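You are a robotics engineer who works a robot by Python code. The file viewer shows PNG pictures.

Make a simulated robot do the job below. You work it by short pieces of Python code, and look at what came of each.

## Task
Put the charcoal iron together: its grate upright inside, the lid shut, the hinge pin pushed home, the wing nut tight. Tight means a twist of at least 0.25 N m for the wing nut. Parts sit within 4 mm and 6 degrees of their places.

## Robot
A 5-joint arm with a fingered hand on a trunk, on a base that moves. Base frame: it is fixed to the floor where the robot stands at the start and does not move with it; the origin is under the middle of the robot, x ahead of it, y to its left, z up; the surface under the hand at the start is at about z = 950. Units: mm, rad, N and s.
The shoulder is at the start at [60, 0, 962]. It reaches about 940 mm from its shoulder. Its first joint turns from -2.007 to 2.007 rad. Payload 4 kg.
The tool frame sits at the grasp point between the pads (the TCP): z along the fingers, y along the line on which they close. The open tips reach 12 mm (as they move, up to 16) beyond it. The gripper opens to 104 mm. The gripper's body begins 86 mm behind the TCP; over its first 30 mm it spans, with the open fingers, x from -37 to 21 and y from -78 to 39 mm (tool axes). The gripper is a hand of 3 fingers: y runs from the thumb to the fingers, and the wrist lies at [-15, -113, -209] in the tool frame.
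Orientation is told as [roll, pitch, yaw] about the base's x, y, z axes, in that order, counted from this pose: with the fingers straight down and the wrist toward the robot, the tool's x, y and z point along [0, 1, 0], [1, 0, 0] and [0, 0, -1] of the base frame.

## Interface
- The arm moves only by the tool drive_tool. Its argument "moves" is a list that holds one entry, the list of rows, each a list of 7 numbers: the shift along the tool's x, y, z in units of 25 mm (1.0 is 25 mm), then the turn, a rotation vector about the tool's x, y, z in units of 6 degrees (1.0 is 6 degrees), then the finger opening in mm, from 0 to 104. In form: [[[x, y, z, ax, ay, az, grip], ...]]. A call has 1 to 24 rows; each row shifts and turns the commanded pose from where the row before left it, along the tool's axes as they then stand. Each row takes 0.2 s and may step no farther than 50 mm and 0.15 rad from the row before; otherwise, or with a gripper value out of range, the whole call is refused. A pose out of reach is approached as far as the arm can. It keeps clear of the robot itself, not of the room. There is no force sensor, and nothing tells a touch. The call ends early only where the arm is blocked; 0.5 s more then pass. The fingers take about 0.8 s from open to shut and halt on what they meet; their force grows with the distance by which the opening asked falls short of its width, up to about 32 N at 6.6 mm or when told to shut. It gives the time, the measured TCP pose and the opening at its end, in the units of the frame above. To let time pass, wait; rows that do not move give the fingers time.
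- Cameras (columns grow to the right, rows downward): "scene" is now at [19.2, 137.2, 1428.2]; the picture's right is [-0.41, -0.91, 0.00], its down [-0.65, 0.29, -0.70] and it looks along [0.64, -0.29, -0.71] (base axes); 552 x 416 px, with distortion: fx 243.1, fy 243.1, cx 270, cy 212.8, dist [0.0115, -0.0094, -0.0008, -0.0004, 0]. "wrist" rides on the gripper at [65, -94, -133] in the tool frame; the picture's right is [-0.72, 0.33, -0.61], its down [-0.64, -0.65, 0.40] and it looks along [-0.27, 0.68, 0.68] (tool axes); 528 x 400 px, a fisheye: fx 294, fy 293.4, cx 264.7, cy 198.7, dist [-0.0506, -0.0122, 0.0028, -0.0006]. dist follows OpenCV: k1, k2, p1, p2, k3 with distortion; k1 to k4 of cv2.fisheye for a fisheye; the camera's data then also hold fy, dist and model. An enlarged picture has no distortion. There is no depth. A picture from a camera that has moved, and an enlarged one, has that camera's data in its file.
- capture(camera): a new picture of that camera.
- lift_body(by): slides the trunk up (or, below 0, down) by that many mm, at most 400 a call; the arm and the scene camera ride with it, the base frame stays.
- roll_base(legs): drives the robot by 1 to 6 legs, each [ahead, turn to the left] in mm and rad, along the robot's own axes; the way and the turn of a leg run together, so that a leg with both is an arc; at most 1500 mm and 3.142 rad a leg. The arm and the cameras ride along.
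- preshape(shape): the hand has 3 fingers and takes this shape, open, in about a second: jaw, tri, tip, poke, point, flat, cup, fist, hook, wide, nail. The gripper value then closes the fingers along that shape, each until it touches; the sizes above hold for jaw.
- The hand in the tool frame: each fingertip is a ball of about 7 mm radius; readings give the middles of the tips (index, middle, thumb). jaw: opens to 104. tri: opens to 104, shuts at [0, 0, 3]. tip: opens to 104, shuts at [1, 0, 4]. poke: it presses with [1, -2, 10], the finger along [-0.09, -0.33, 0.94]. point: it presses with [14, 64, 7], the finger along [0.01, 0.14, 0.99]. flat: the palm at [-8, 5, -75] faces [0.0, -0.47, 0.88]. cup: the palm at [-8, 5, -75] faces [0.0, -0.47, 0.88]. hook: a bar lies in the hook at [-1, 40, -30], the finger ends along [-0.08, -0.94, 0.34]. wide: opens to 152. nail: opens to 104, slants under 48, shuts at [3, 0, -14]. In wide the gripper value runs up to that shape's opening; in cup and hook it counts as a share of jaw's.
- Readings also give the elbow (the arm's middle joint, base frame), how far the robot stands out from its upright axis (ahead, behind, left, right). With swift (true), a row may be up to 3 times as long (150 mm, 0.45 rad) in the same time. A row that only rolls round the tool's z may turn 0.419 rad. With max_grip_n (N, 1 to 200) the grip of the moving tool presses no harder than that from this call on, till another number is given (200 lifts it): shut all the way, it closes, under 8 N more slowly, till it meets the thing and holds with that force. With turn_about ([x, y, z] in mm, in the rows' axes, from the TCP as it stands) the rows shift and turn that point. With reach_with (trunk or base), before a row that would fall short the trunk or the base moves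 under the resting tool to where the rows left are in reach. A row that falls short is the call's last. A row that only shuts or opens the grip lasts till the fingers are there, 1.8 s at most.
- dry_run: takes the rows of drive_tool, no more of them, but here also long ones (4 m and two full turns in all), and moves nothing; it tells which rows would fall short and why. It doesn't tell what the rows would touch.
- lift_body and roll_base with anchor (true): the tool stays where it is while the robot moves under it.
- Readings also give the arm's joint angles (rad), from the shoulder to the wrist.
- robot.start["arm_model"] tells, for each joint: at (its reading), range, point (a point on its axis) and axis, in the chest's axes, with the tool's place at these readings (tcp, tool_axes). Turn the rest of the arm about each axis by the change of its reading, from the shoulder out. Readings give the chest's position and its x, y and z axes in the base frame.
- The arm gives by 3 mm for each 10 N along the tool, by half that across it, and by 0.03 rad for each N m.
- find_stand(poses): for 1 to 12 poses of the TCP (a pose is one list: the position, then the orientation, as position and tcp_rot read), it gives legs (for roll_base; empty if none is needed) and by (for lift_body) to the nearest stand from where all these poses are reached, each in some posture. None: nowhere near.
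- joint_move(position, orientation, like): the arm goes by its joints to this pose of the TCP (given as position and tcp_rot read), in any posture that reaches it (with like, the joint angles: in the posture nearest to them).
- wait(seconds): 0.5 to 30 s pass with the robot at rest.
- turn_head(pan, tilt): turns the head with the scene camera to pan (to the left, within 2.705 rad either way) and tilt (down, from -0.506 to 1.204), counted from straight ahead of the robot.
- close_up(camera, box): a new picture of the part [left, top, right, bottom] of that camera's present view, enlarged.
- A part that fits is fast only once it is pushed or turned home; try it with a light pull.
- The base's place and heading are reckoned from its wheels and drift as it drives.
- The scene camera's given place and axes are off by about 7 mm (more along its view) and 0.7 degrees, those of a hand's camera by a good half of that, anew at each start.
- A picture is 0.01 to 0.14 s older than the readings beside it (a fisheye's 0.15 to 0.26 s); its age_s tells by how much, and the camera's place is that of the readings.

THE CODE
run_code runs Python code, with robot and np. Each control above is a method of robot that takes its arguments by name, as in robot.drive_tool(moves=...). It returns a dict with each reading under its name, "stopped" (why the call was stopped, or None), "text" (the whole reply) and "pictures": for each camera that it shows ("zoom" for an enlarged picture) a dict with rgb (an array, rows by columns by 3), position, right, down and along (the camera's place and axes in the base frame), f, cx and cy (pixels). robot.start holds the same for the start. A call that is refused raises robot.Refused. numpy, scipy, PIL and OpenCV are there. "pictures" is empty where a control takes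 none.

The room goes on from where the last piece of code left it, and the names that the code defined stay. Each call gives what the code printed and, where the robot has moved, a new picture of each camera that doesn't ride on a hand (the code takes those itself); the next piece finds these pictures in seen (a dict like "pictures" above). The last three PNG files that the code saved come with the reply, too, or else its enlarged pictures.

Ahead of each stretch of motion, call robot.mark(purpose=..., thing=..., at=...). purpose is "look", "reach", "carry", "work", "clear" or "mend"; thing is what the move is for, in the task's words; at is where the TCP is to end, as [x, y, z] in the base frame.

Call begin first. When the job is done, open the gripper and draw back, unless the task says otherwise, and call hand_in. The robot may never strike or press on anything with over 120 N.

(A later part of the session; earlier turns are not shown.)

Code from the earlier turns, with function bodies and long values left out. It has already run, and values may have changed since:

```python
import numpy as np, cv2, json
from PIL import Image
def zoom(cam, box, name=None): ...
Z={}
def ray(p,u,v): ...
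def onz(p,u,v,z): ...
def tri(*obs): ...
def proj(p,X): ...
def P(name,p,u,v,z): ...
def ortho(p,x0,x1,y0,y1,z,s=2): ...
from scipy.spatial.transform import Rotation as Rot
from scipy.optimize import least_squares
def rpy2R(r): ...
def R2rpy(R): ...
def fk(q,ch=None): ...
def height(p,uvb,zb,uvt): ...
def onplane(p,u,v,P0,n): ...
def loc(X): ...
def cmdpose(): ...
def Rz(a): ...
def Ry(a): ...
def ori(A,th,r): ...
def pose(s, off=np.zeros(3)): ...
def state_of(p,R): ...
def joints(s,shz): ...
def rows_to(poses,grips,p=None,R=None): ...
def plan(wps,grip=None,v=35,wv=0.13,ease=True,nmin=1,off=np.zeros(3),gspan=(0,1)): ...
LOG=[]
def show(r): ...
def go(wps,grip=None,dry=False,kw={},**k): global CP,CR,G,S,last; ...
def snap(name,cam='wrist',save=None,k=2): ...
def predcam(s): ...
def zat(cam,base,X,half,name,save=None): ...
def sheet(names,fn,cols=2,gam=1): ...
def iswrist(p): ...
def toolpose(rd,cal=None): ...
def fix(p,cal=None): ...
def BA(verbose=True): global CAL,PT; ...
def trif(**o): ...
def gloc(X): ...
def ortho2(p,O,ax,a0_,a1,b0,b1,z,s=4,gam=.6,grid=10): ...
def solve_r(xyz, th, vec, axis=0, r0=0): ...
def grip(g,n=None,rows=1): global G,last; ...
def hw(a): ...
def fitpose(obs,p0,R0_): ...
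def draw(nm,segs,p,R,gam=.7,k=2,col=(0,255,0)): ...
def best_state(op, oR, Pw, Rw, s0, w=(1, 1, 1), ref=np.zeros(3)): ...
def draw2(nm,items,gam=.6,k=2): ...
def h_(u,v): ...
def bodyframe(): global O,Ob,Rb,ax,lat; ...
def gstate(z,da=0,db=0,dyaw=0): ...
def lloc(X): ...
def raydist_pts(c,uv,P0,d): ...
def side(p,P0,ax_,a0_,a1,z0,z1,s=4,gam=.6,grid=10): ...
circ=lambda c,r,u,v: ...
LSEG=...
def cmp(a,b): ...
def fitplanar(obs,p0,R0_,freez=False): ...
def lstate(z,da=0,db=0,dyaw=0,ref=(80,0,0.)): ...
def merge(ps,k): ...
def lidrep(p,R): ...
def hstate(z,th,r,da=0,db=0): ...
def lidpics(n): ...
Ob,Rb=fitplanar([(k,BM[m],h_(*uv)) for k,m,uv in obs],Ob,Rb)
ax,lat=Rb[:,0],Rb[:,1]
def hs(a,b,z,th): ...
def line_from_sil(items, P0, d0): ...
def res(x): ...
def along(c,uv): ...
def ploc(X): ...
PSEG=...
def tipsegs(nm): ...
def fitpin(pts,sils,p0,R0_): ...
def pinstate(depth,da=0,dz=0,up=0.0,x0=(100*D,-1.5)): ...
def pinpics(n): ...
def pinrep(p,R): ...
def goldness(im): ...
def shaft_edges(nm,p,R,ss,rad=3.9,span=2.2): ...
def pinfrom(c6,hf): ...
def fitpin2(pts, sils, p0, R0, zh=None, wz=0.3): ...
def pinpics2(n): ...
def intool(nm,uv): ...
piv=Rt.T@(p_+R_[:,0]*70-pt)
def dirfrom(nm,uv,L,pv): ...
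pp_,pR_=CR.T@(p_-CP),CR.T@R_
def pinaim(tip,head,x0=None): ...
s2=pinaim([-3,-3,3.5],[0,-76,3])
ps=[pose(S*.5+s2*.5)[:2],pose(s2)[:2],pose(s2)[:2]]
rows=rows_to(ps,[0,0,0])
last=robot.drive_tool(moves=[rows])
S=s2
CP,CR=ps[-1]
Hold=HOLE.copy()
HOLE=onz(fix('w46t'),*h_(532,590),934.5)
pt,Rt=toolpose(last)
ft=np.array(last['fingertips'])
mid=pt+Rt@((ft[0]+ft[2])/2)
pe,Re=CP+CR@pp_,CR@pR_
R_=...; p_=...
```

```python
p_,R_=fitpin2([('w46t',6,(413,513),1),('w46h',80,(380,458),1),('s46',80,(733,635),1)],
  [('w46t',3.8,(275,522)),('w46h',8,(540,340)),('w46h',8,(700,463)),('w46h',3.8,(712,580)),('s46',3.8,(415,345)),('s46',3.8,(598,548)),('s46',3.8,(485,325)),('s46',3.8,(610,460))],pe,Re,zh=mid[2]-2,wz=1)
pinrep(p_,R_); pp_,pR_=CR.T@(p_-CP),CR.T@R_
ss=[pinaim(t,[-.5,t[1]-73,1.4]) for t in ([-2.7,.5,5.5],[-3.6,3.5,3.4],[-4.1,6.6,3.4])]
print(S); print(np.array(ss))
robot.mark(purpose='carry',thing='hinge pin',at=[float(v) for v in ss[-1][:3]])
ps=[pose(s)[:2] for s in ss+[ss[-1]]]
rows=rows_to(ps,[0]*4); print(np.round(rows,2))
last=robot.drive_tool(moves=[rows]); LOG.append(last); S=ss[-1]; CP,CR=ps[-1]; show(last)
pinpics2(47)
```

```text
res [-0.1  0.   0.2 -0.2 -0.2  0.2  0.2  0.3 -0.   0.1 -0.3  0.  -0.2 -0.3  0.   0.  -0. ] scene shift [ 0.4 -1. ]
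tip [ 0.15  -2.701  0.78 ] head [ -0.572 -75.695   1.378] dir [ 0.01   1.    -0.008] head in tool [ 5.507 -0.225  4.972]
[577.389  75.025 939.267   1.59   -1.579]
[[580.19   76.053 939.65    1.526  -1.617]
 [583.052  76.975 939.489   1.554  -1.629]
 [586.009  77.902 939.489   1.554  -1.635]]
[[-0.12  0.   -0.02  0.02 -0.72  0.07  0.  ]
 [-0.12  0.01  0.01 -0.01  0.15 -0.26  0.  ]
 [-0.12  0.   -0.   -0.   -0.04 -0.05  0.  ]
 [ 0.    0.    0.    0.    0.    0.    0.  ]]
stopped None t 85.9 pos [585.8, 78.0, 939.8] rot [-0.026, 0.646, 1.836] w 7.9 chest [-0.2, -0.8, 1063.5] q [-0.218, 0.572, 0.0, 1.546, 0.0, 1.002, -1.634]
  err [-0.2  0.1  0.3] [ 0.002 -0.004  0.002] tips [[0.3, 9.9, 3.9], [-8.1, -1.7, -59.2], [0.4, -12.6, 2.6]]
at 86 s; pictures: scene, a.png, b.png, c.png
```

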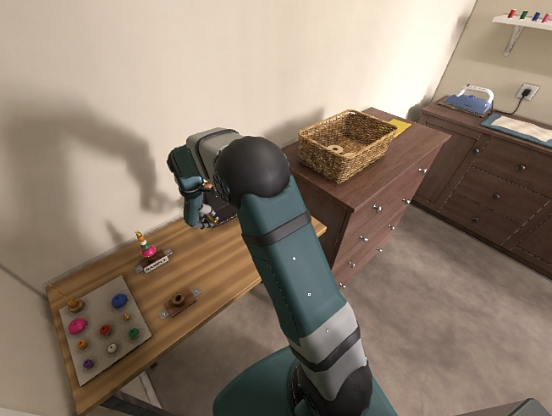

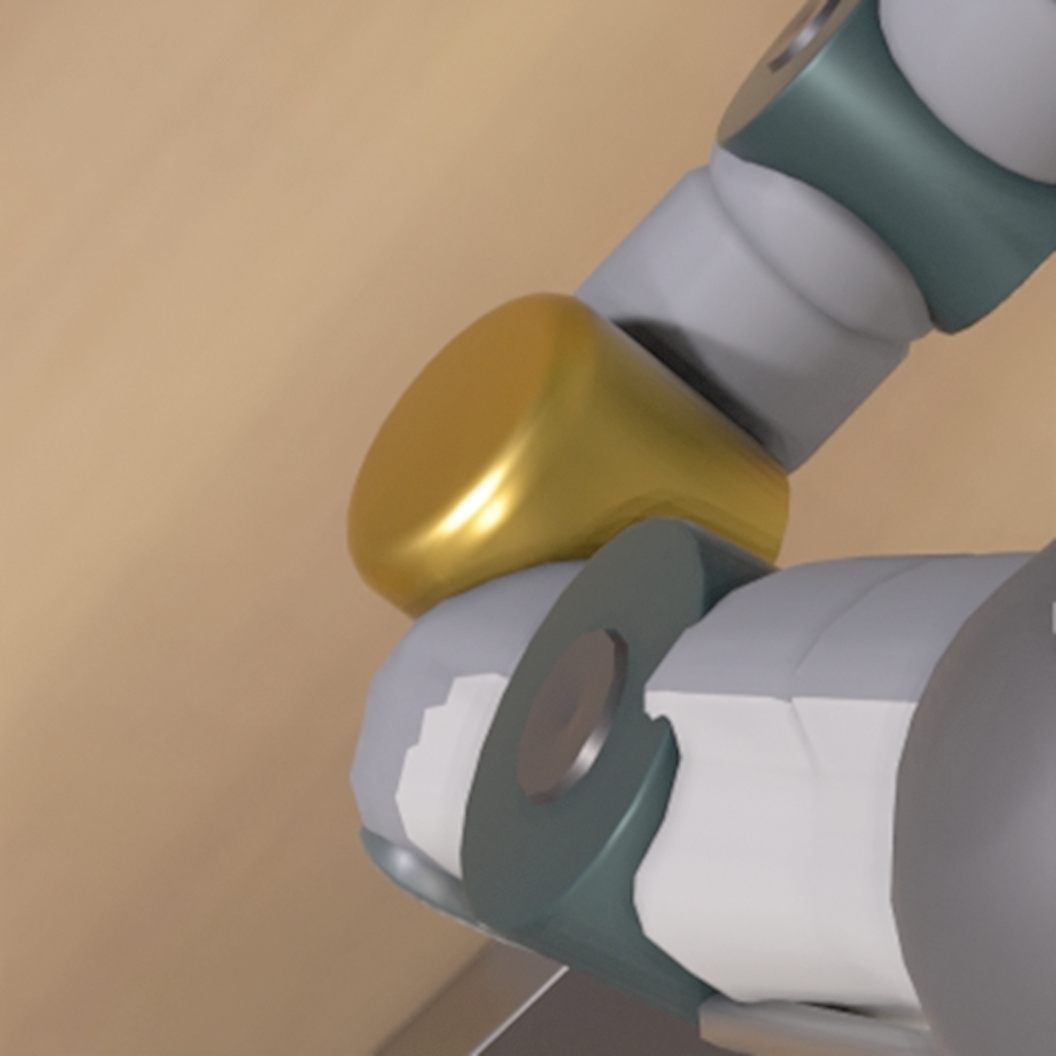

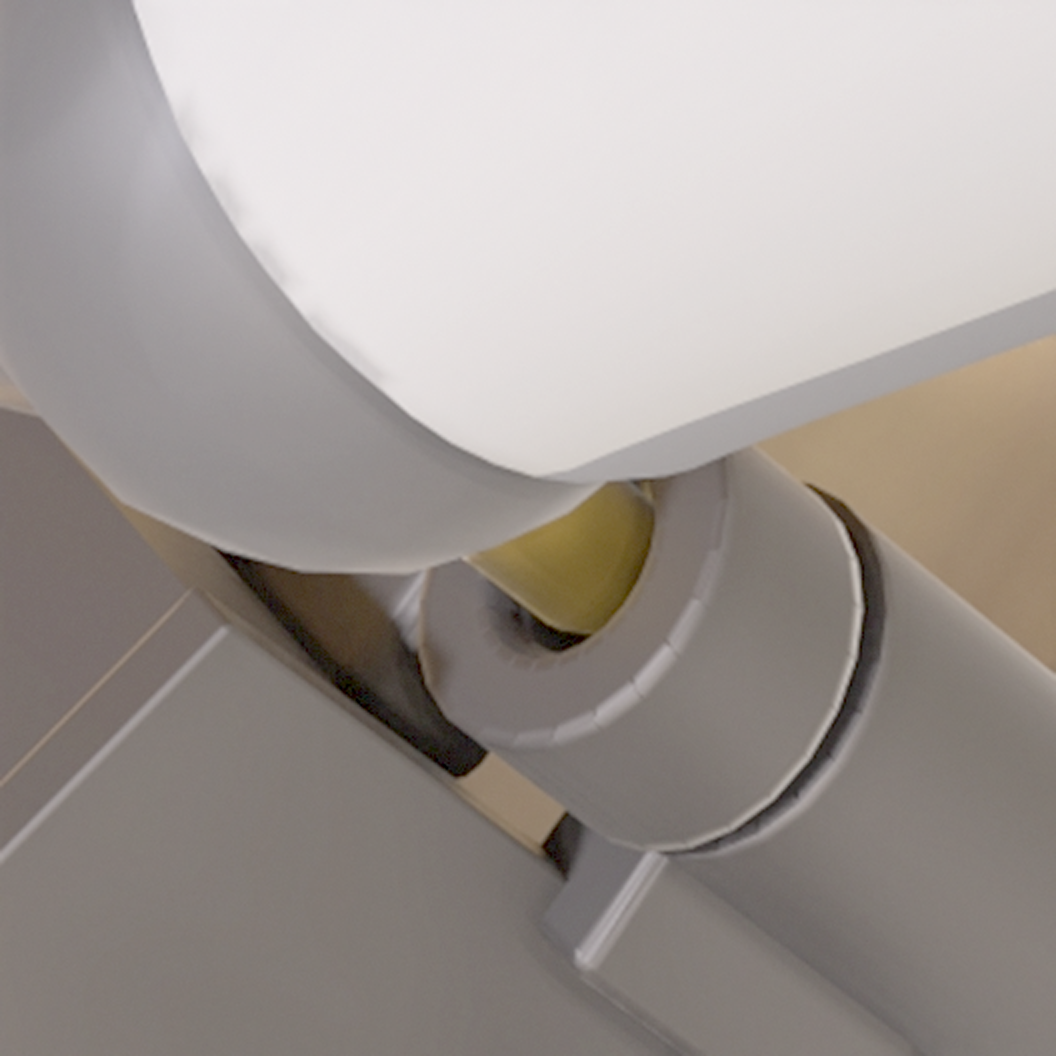

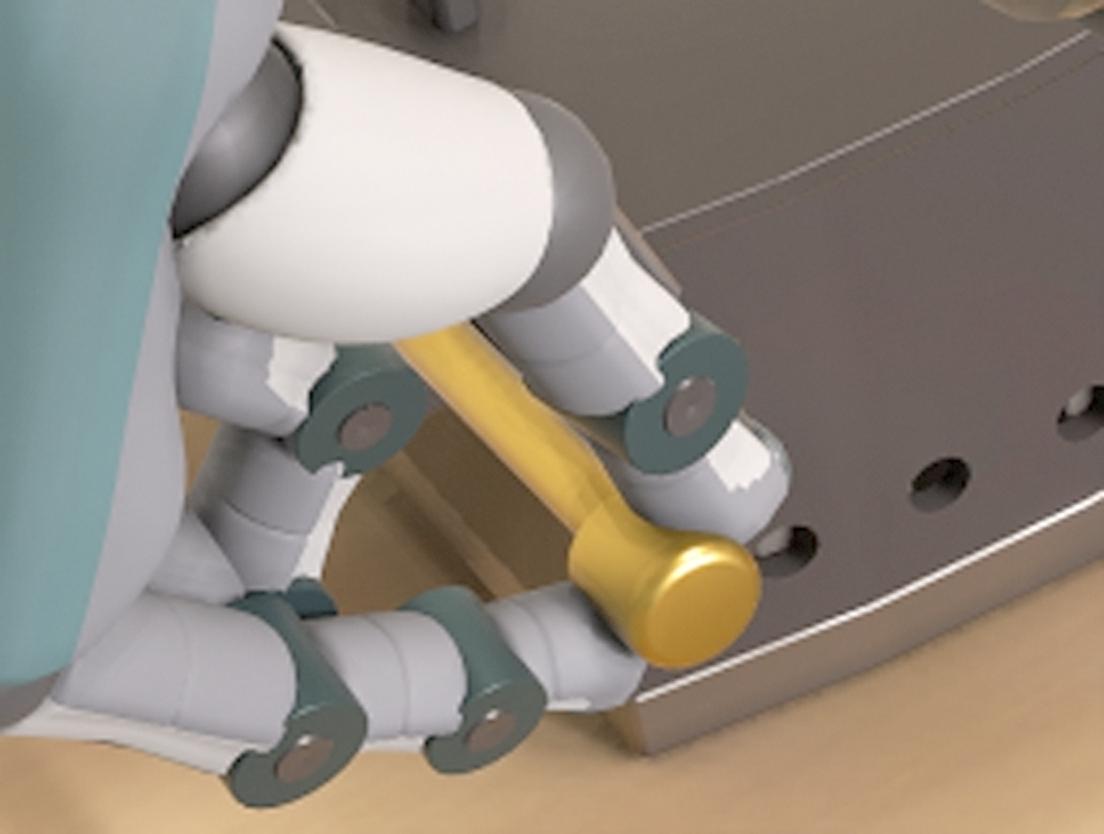

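```python
HOLE=onz(fix('w47t'),*h_(574,556),934.5); print(HOLE,Rb.T@(HOLE-Ob))
pt,Rt=toolpose(last); ft=np.array(last['fingertips']); mid=pt+Rt@((ft[0]+ft[2])/2); print('mid',Rb.T@(mid-HOLE))
pe,Re=CP+CR@pp_,CR@pR_
for dzh in (2,-6,-2):
  p_,R_=fitpin2([('w47t',6,(592,556),.7),('w47h',80,(452,430),1),('s47',80,(707,613),1)],
  [('w47t',3.8,(475,565)),('w47t',3.8,(535,617)),('w47h',8,(620,328)),('w47h',8,(770,453)),('s47',3.8,(400,350)),('s47',3.8,(572,525)),('s47',3.8,(475,330))],pe,Re,zh=mid[2]+dzh,wz=1)
  pinrep(p_,R_)
print('tool axes in body',(Rb.T@Rt).round(2))
sc=robot.capture(camera='scene')['pictures']['scene']; zat('scene',sc,HOLE+[0,0,60],50,'s47g')
Ob2=HOLE-Rb@[-13.3,-34.4,935.5]
print(Ob2,[np.array(s).min(0) for s in LSEG][:3])
Image.fromarray(draw2('s47g',[],gam=.6)).save('a.png')
Image.fromarray(draw2('w47',[],gam=.6)).save('b.png')
Image.fromarray(draw2('w47t',[(PSEG,p_,R_,(0,255,0)),([circ(HOLE+1.2*lat,4.25,ax,[0,0,1]),circ(HOLE,9.3,ax,[0,0,1])],np.zeros(3),np.eye(3),(0,255,255))],gam=.6)).save('c.png')
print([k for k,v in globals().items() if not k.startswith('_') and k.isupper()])
```

```text
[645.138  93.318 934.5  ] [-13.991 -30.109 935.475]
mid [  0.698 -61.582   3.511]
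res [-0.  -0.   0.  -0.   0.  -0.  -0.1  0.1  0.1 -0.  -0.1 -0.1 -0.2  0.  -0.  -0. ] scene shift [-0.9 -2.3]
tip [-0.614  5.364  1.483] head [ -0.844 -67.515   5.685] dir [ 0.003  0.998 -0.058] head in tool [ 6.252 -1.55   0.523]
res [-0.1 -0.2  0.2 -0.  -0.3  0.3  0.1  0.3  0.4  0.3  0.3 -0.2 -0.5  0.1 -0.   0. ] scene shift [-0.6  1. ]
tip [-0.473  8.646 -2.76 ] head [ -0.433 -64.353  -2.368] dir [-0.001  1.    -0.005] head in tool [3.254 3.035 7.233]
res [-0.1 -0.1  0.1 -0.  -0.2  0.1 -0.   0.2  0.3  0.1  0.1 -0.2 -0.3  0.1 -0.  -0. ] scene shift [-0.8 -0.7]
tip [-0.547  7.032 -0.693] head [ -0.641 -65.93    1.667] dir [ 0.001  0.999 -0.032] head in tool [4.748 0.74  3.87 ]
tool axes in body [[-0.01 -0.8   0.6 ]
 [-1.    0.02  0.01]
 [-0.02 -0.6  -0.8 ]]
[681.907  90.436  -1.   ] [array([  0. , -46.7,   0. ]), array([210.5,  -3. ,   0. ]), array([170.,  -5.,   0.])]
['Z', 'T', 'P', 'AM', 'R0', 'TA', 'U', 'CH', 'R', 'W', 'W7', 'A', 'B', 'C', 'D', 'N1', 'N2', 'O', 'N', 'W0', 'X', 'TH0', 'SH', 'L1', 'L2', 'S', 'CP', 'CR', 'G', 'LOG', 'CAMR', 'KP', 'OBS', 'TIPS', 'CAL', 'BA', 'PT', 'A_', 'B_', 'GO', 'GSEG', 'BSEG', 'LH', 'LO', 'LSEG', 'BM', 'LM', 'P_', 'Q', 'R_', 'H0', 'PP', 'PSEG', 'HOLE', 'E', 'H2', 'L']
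at 86 s; pictures: a.png, b.png, c.png
```

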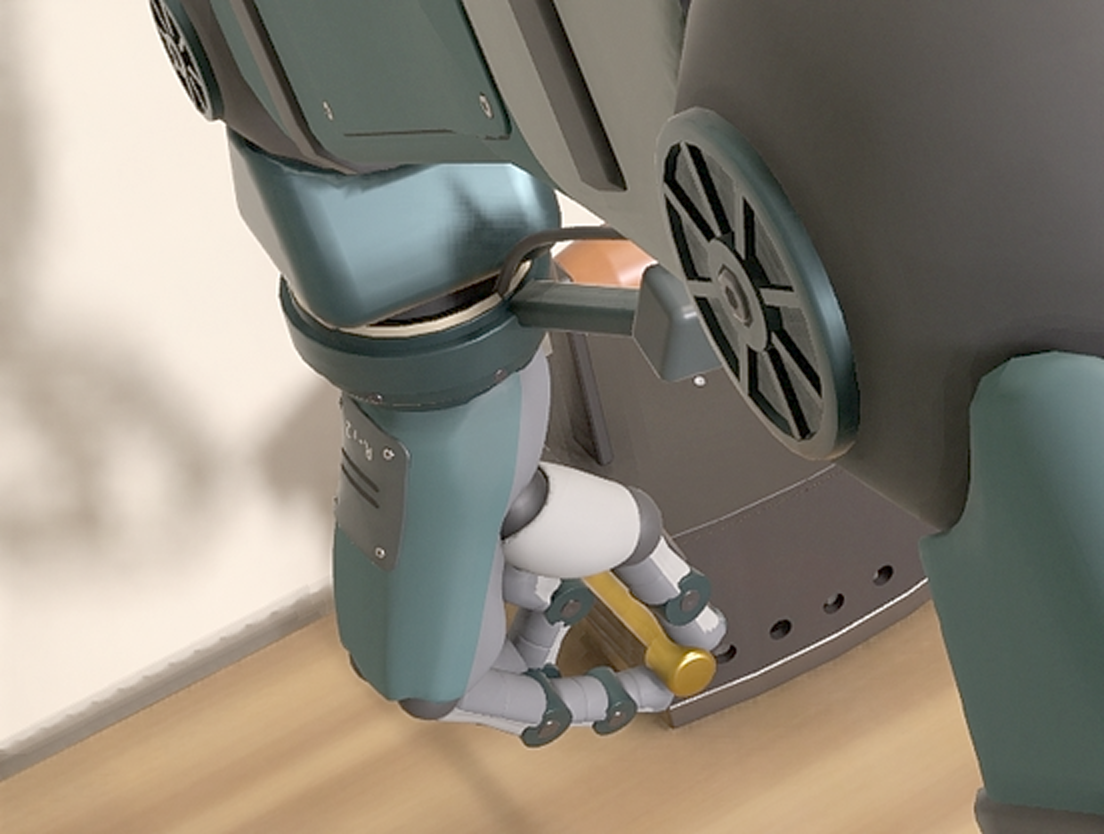

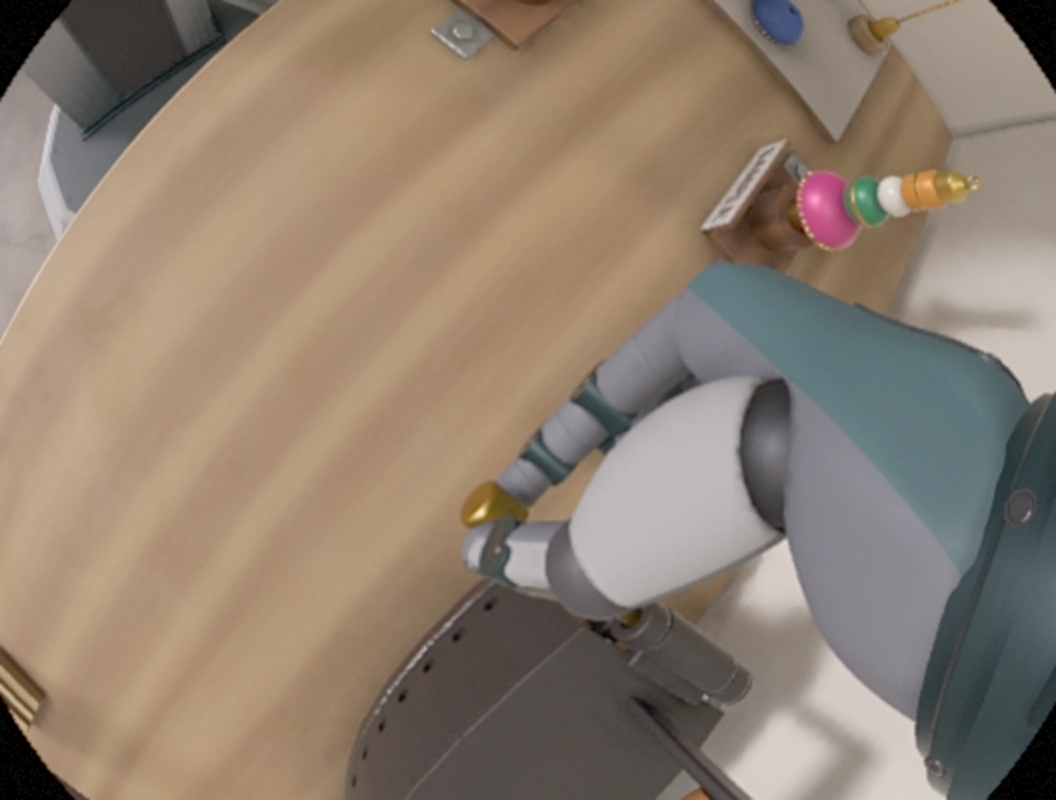

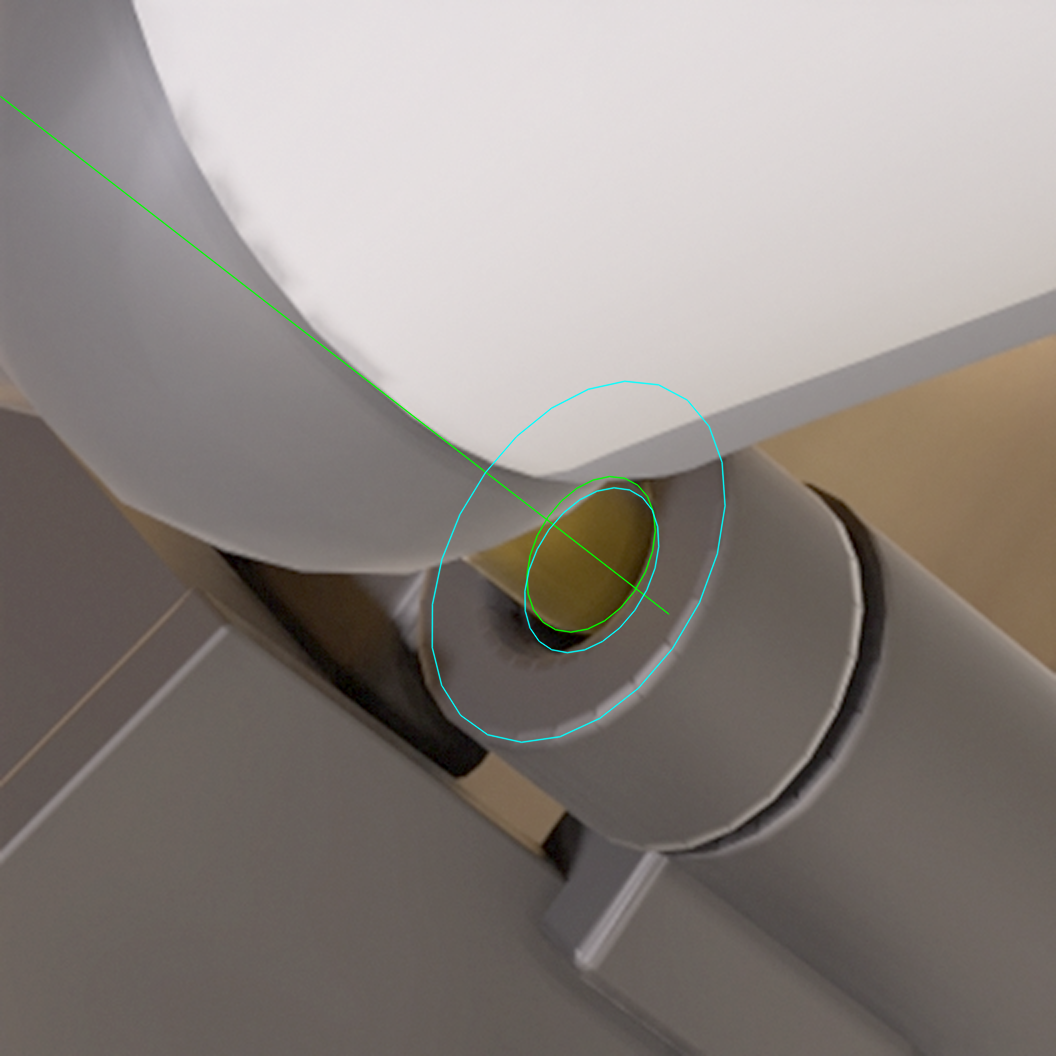

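```python
s2=S.copy(); s2[:3]=CP+12*lat+.5*ax+[0,0,-2.3]
s2[4]=S[4]+ (pose(S)[2]-pose(s2)[2])*-1*0
def keepyaw(xyz,R=None,x0=None):
    R=CR if R is None else R
    s=least_squares(lambda x: Rot.from_matrix(pose([*xyz,*x])[1]@R.T).as_rotvec(),S[3:] if x0 is None else x0); return np.r_[xyz,s.x]
s2=keepyaw(s2[:3]); print(S,s2)
robot.mark(purpose='work',thing='hinge pin',at=[float(v) for v in s2[:3]])
s1=S*.7+s2*.3; s1[2]=s2[2]+.5
ps=[pose(s)[:2] for s in (s1,S*.35+s2*.65+[0,0,-.8,0,0],s2,s2)]
rows=rows_to(ps,[0]*4)
last=robot.drive_tool(moves=[rows]); LOG.append(last); S=s2; CP,CR=ps[-1]; show(last)
pp_,pR_=toolpose(Z['w47']['rd'])[1].T@(p_-toolpose(Z['w47']['rd'])[0]),toolpose(Z['w47']['rd'])[1].T@R_
pinpics2(48)
zat('wrist',Z['w48'],HOLE+20*lat,60,'w48k'); Image.fromarray(draw2('w48k',[],gam=.5)).save('b.png')
```

```text
[586.009  77.902 939.489   1.554  -1.635] [597.649  80.863 937.189   1.554  -1.634]
stopped None t 86.8 pos [595.8, 79.7, 938.2] rot [-0.025, 0.648, 1.836] w 7.9 chest [-0.2, -0.9, 1063.5] q [-0.216, 0.604, 0.0, 1.499, 0.0, 1.019, -1.635]
  err [-1.8 -1.2  1. ] [-0.    -0.004  0.001] tips [[0.3, 9.9, 3.9], [-8.1, -1.7, -59.2], [0.4, -12.6, 2.6]]
at 87 s; pictures: scene, a.png, c.png, b.png
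```

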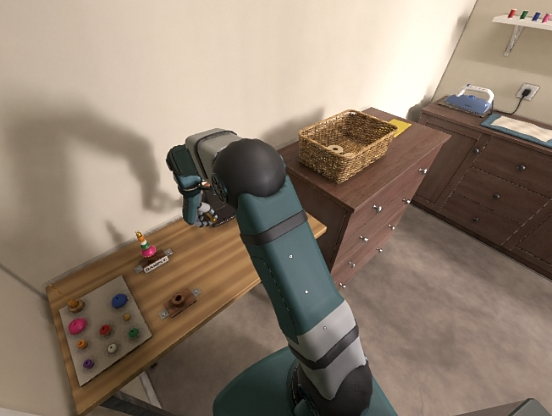

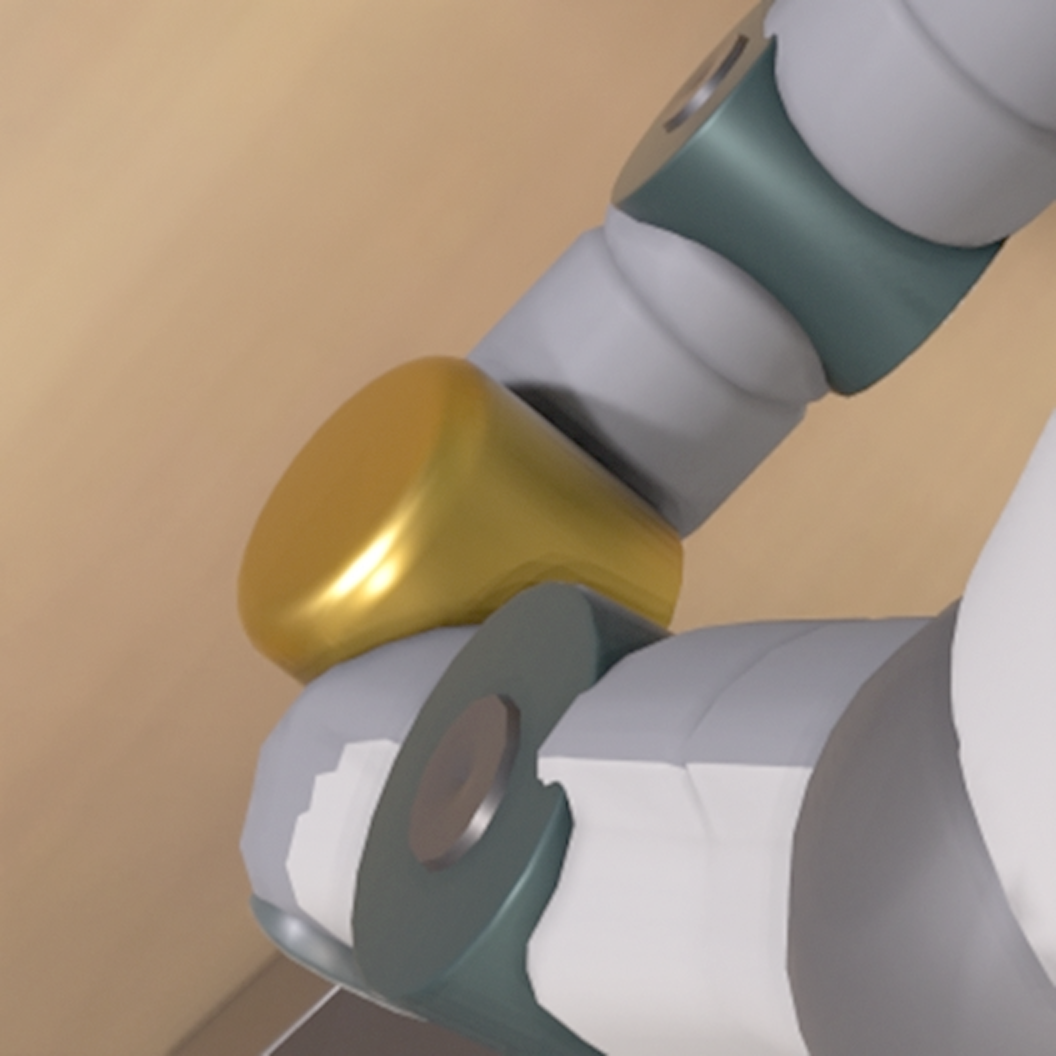

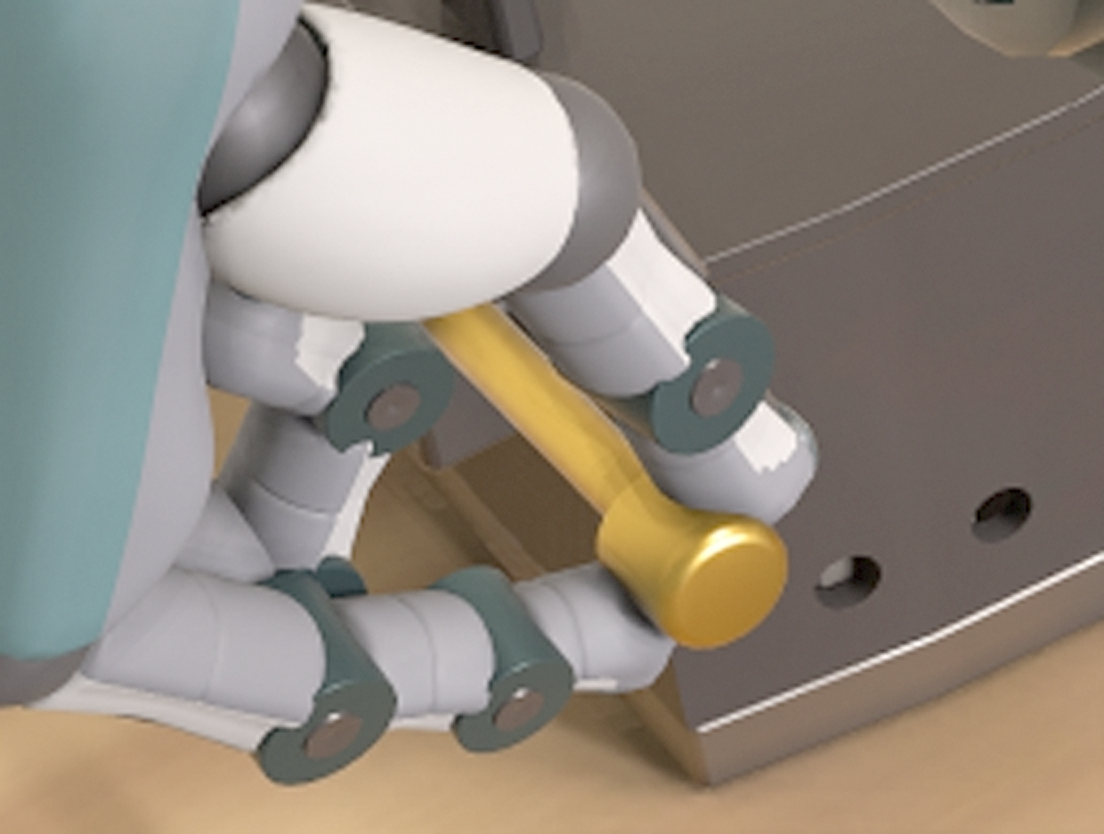

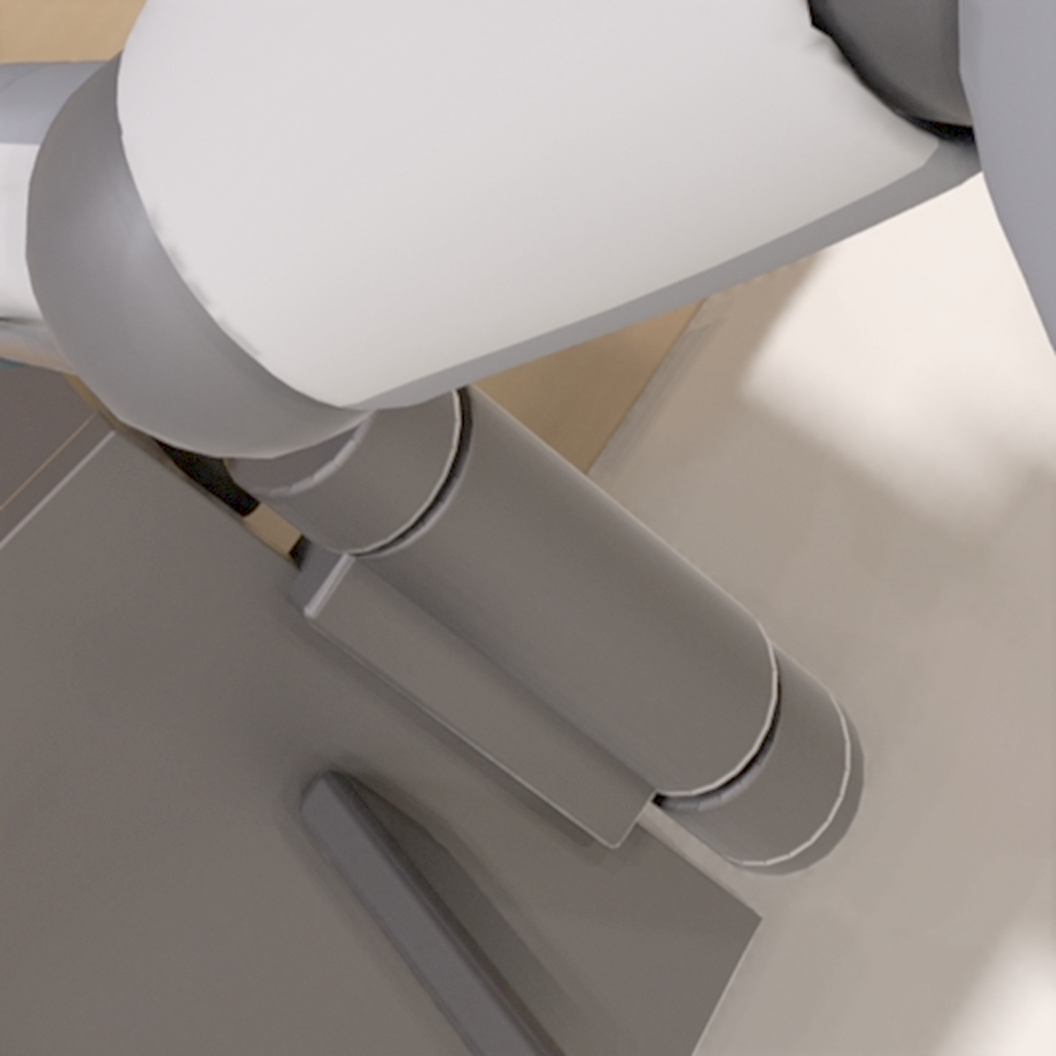

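```python
for nm,uv in (('s42',(810,457)),('s43z',(881,409)),('s44',(878,455)),('s46',(911,455)),('s47',(940,485)),('s48',(1001,515))):
    X=onz(fix(nm),*h_(*uv),880); print(nm,(Rb.T@(X-Ob)).round(1))
for nm,uv in (('s47',(640,697)),('s48',(700,730))):
    X=onz(fix(nm),*h_(*uv),862); print(nm,'sole corner',(Rb.T@(X-Ob)).round(1))
for nm,uv in (('s47',(707,613)),('s48',(735,593))):
    X=onz(fix(nm),*h_(*uv),935); print(nm,'head',(Rb.T@(X-Ob)).round(1))
for nm,uv in (('w47t',(582,965)),('w48k',(310,615)),('w46t',(570,997)),('w42t',(628,1020))):
    X=onz(fix(nm),*h_(*uv),940); print(nm,'strap corner',(Rb.T@(X-Ob)).round(1))
```

```text
s42 [ 39.9 -55.5 881. ]
s43z [ 39.3 -55.  881. ]
s44 [ 38.9 -55.  881. ]
s46 [ 39.2 -55.2 881. ]
s47 [ 38.9 -55.2 881. ]
s48 [ 39.2 -55.  881. ]
s47 sole corner [  0.2 -45.8 863. ]
s48 sole corner [  0.1 -46.  863. ]
s47 head [ -13.8 -103.1  936. ]
s48 head [-12.4 -94.3 936. ]
w47t strap corner [  0.6 -20.5 941. ]
w48k strap corner [  3.1 -19.6 941. ]
w46t strap corner [  2.3 -20.9 941. ]
w42t strap corner [  3.  -21.7 941. ]
at 87 s; pictures: none, as the robot has not moved
```

```python
s2=keepyaw(CP+28*lat-.5*ax+[0,0,-.3]); print(S,s2)
robot.mark(purpose='work',thing='hinge pin',at=[float(v) for v in s2[:3]])
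go([s2],v=6)
pinpics2(49)
zat('wrist',Z['w49'],HOLE+10*lat,70,'w49k'); Image.fromarray(draw2('w49k',[],gam=.5)).save('b.png')
```

```text
[597.649  80.863 937.189   1.554  -1.634] [624.331  89.368 936.889   1.554  -1.63 ]
stopped None t 88.2 pos [622.3, 88.0, 935.2] rot [-0.025, 0.648, 1.836] w 7.9 chest [-0.3, -0.9, 1063.5] q [-0.222, 0.688, 0.0, 1.358, 0.0, 1.075, -1.63]
  err [-2.  -1.4 -1.7] [-0.    -0.004  0.001] tips [[0.3, 9.9, 3.9], [-8.1, -1.7, -59.2], [1.3, -12.4, 2.9]]
at 88 s; pictures: scene, a.png, c.png, b.png
```

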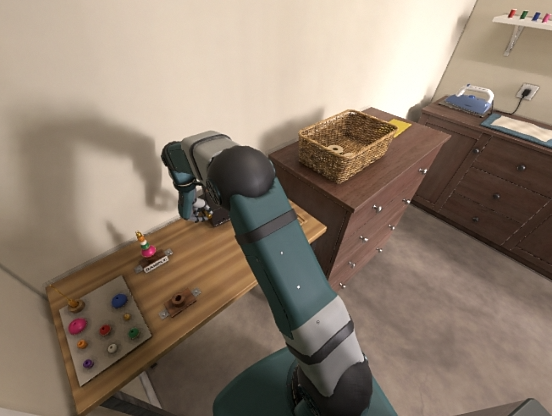

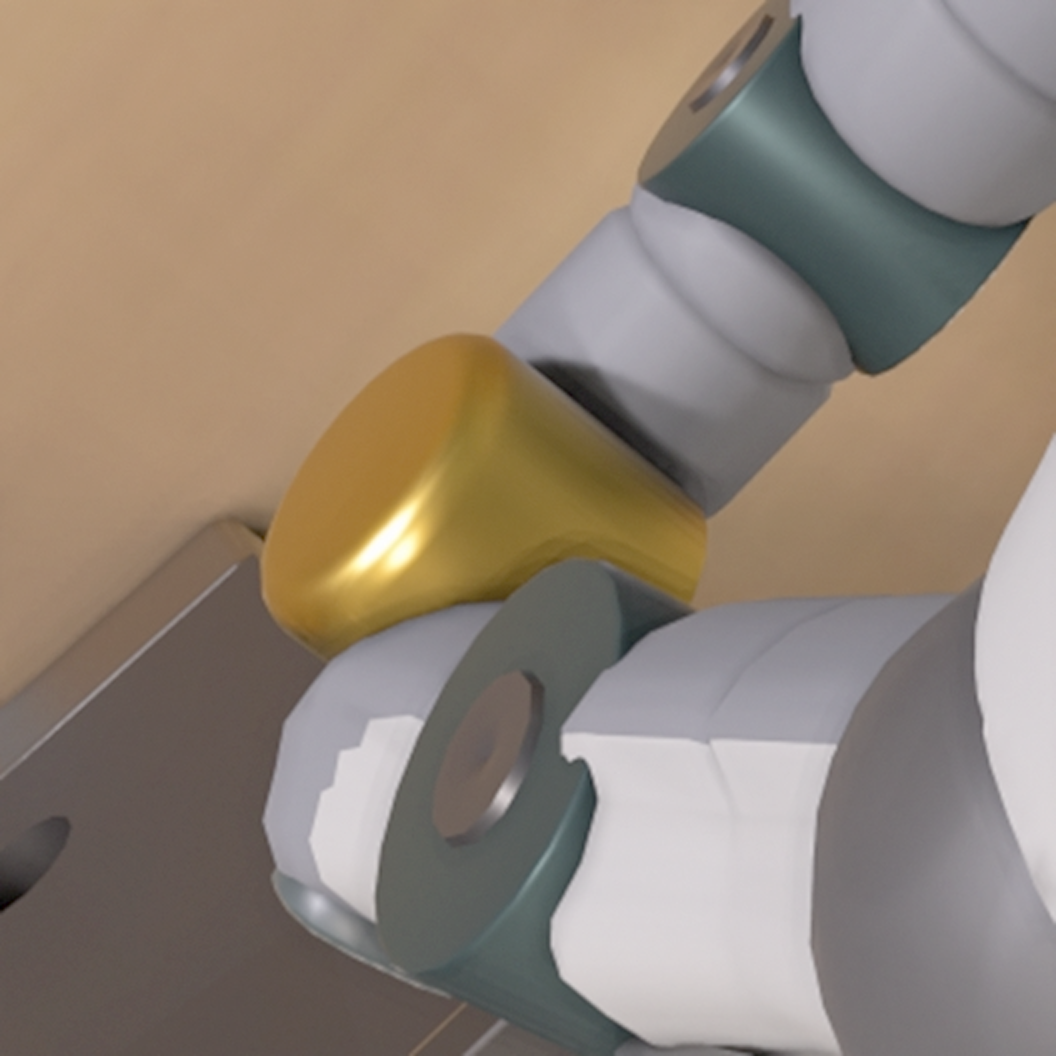

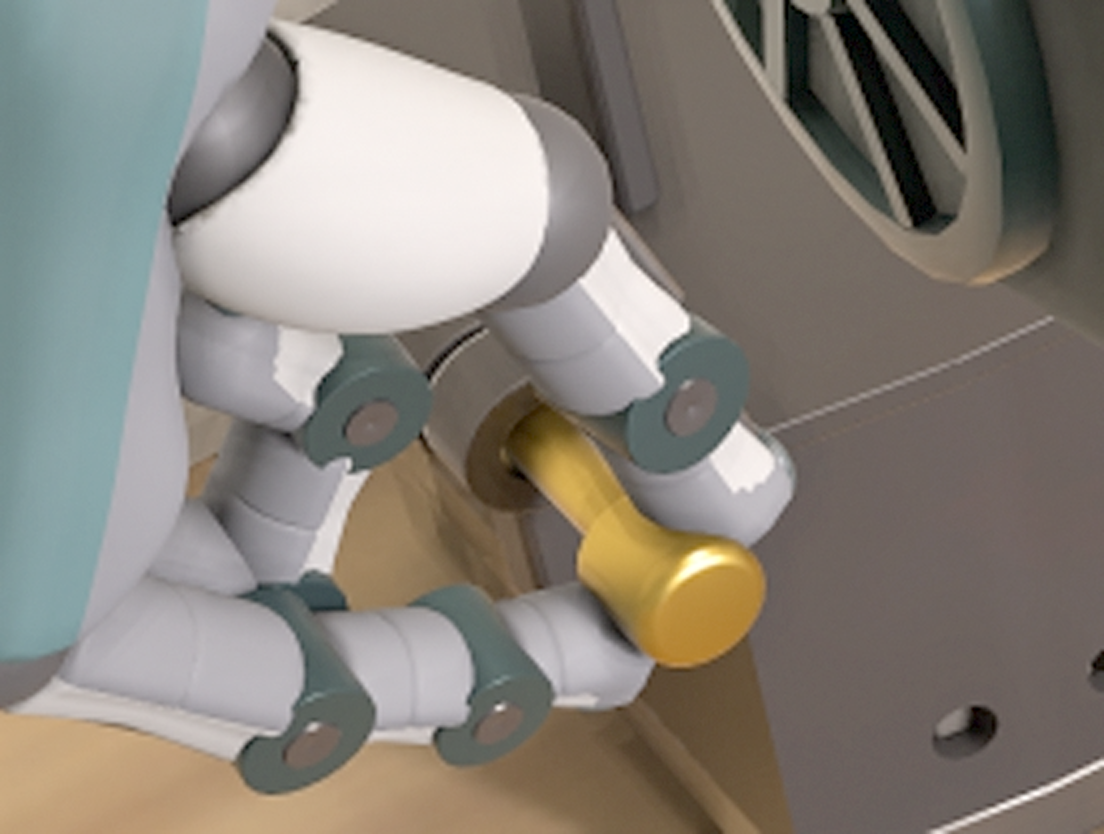

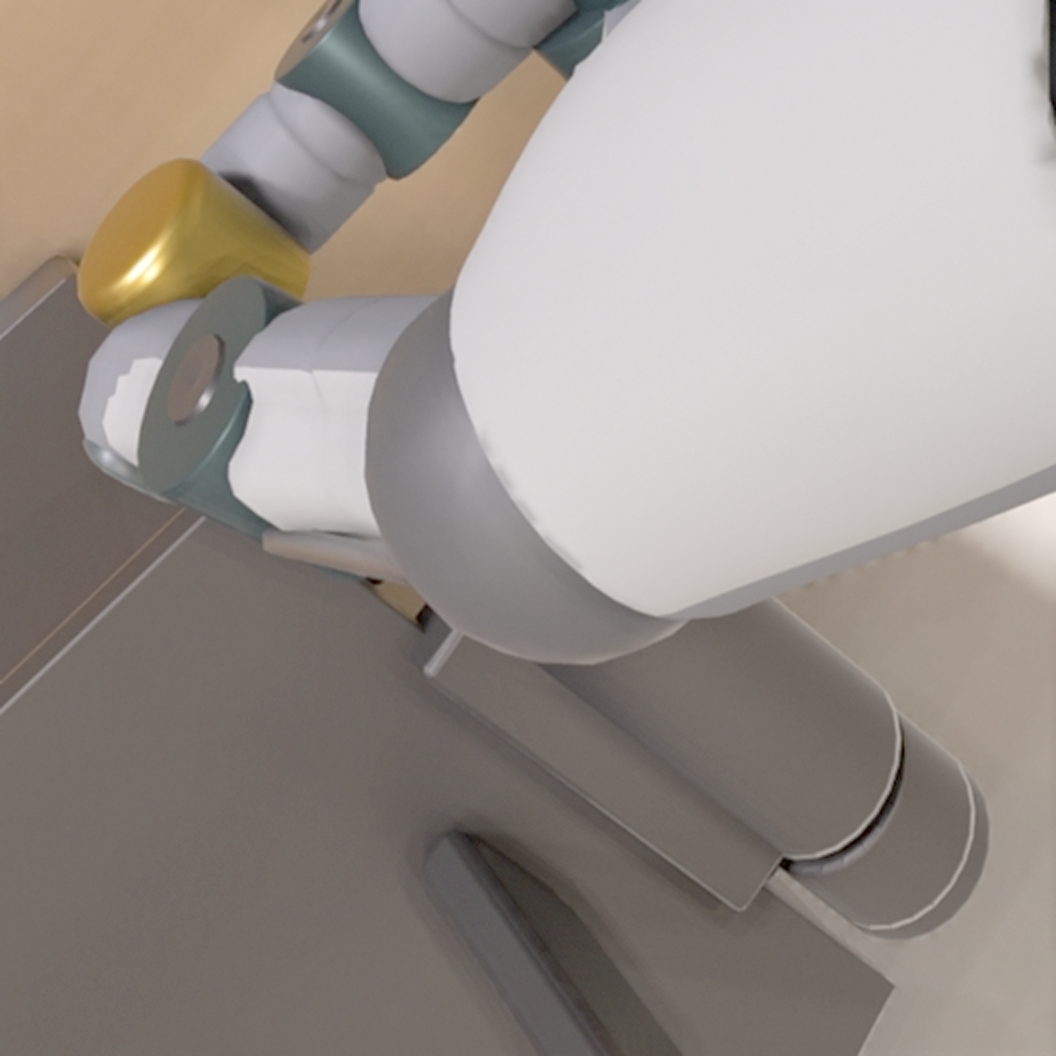

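```python
yv=CR[:,1].copy()
w1=keepyaw(CP-19*lat); w2=keepyaw(CP-26*lat-8*yv); w3=keepyaw(CP-25*lat-19.5*yv)
robot.mark(purpose='reach',thing='hinge pin',at=[float(v) for v in w3[:3]])
grip(26)
go([w1,w2,w3],v=11)
b=snap('w50'); sc=robot.capture(camera='scene')['pictures']['scene']
zat('wrist',b,HOLE-28*lat,60,'w50k'); zat('scene',sc,HOLE-25*lat,20,'s50')
Image.fromarray(draw2('w50k',[tipsegs('w50k')],gam=.5)).save('a.png'); Image.fromarray(draw2('s50',[tipsegs('s50')],gam=.6)).save('b.png')
```

```text
stopped None t 89.5 pos [622.1, 88.0, 935.5] rot [-0.025, 0.647, 1.836] w 25.1 chest [-0.3, -0.9, 1063.5] q [-0.222, 0.688, 0.0, 1.36, 0.0, 1.073, -1.63]
  err [-2.2 -1.4 -1.4] [ 0.001 -0.004  0.001] tips [[-0.4, 19.9, 4.2], [-9.4, -3.8, -47.9], [0.0, -21.0, 2.9]]
stopped None t 90.9 pos [603.0, 66.5, 946.9] rot [-0.025, 0.647, 1.836] w 24.8 chest [-0.3, -0.9, 1063.4] q [-0.187, 0.602, 0.0, 1.47, 0.0, 1.049, -1.663]
  err [-1.5 -0.7 -1.7] [ 0.001 -0.004  0.001] tips [[0.3, 21.0, 4.1], [-8.8, -4.8, -46.9], [0.0, -21.0, 2.9]]
at 91 s; pictures: scene, a.png, b.png
```

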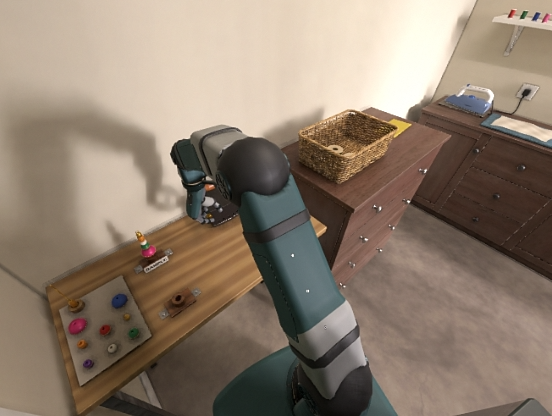

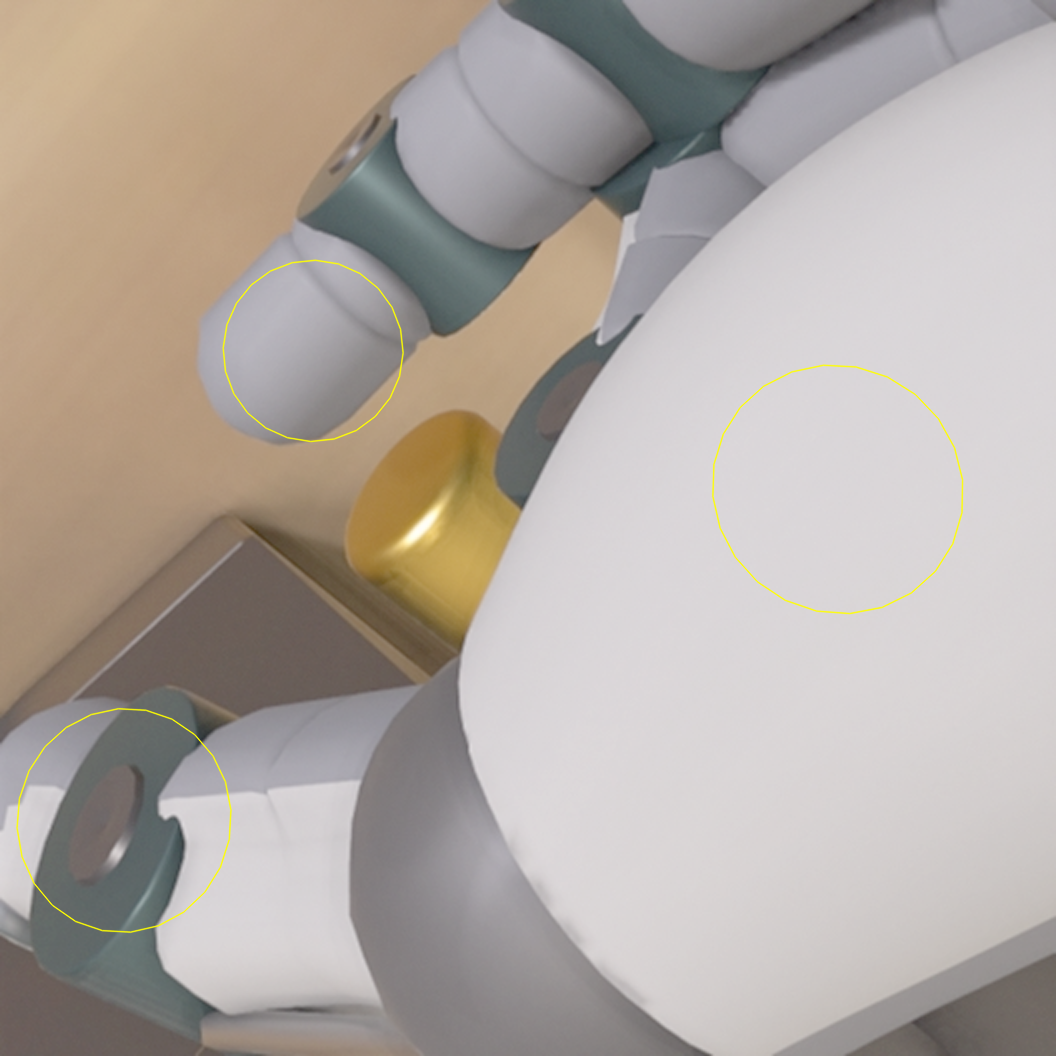

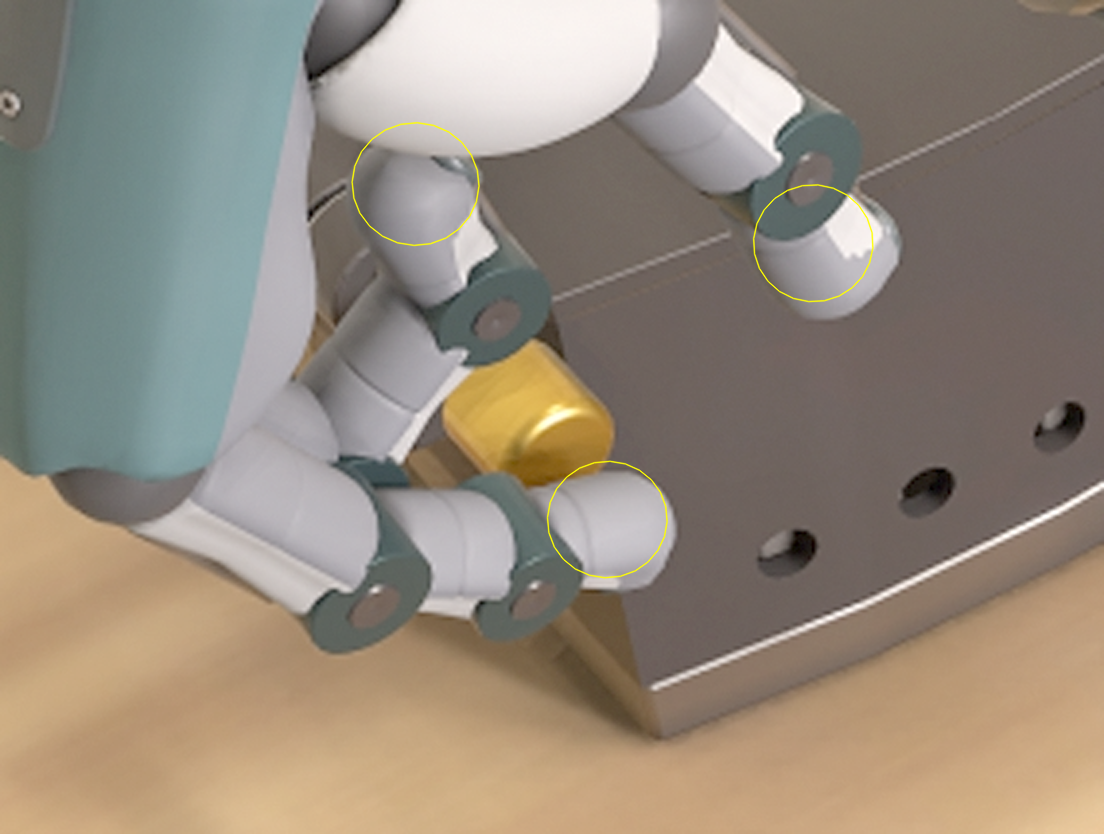

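```python
pt,Rt=toolpose(last); ft=np.array(last['fingertips']); it=pt+Rt@ft[0]; print('index by reading',Rb.T@(it-Ob))
for z in (932,934.5,937):
    print(z,'head w',(Rb.T@(onz(fix('w50k'),*h_(412,482),z)-Ob)).round(1),'s',(Rb.T@(onz(fix('s50'),*h_(567,442),z)-Ob)).round(1),
      'ball w',(Rb.T@(onz(fix('w50k'),*h_(283,360),z)-Ob)).round(1),'s',(Rb.T@(onz(fix('s50'),*h_(617,530),z)-Ob)).round(1))
print('s49 hole',(Rb.T@(onz(fix('s49'),*h_(537,437),934.5)-Ob)).round(1),'head',(Rb.T@(onz(fix('s49'),*h_(710,610),934.5)-Ob)).round(1))
print('sole',(Rb.T@(onz(fix('s50'),*h_(653,688),862)-Ob)).round(1),(Rb.T@(onz(fix('w50k'),*h_(242,541),862)-Ob)).round(1))
```

```text
index by reading [-14.658 -77.999 931.94 ]
932 head w [-11.6 -64.9 933. ] s [-12.1 -64.7 933. ] ball w [-12.6 -79.8 933. ] s [-15.1 -81.2 933. ]
934.5 head w [-11.5 -66.1 935.5] s [-13.  -67.1 935.5] ball w [-12.5 -80.8 935.5] s [-16.  -83.5 935.5]
937 head w [-11.4 -67.3 938. ] s [-13.9 -69.4 938. ] ball w [-12.4 -81.8 938. ] s [-16.9 -85.8 938. ]
s49 hole [-14.6 -30.5 935.5] head [-13.8 -66.3 935.5]
sole [ -0.5 -45.3 863. ] [  2.6 -43.4 863. ]
at 91 s; pictures: none, as the robot has not moved
```

```python
w1=keepyaw(CP+5*lat+1*ax+[0,0,3]); w2=keepyaw(CP+25*lat+1*ax+[0,0,3])
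robot.mark(purpose='work',thing='hinge pin',at=[float(v) for v in w2[:3]])
go([w1,w2],v=6)
def pushpics(n):
    b=snap('w%d'%n); sc=robot.capture(camera='scene')['pictures']['scene']
    zat('wrist',b,HOLE-12*lat,50,'w%dk'%n); zat('scene',sc,HOLE-12*lat+8*ax,18,'s%d'%n)
    Image.fromarray(draw2('w%dk'%n,[],gam=.5)).save('a.png'); Image.fromarray(draw2('s%d'%n,[],gam=.6)).save('b.png')
pushpics(51)
```

```text
stopped None t 92.4 pos [628.3, 74.5, 950.9] rot [-0.023, 0.649, 1.837] w 24.8 chest [-0.3, -0.8, 1063.5] q [-0.192, 0.675, 0.0, 1.335, 0.0, 1.11, -1.658]
  err [-0.4  1.1 -0.7] [-0.001 -0.003  0.001] tips [[0.3, 21.0, 4.1], [-8.8, -4.8, -46.9], [0.0, -21.0, 2.9]]
at 93 s; pictures: scene, a.png, b.png
```

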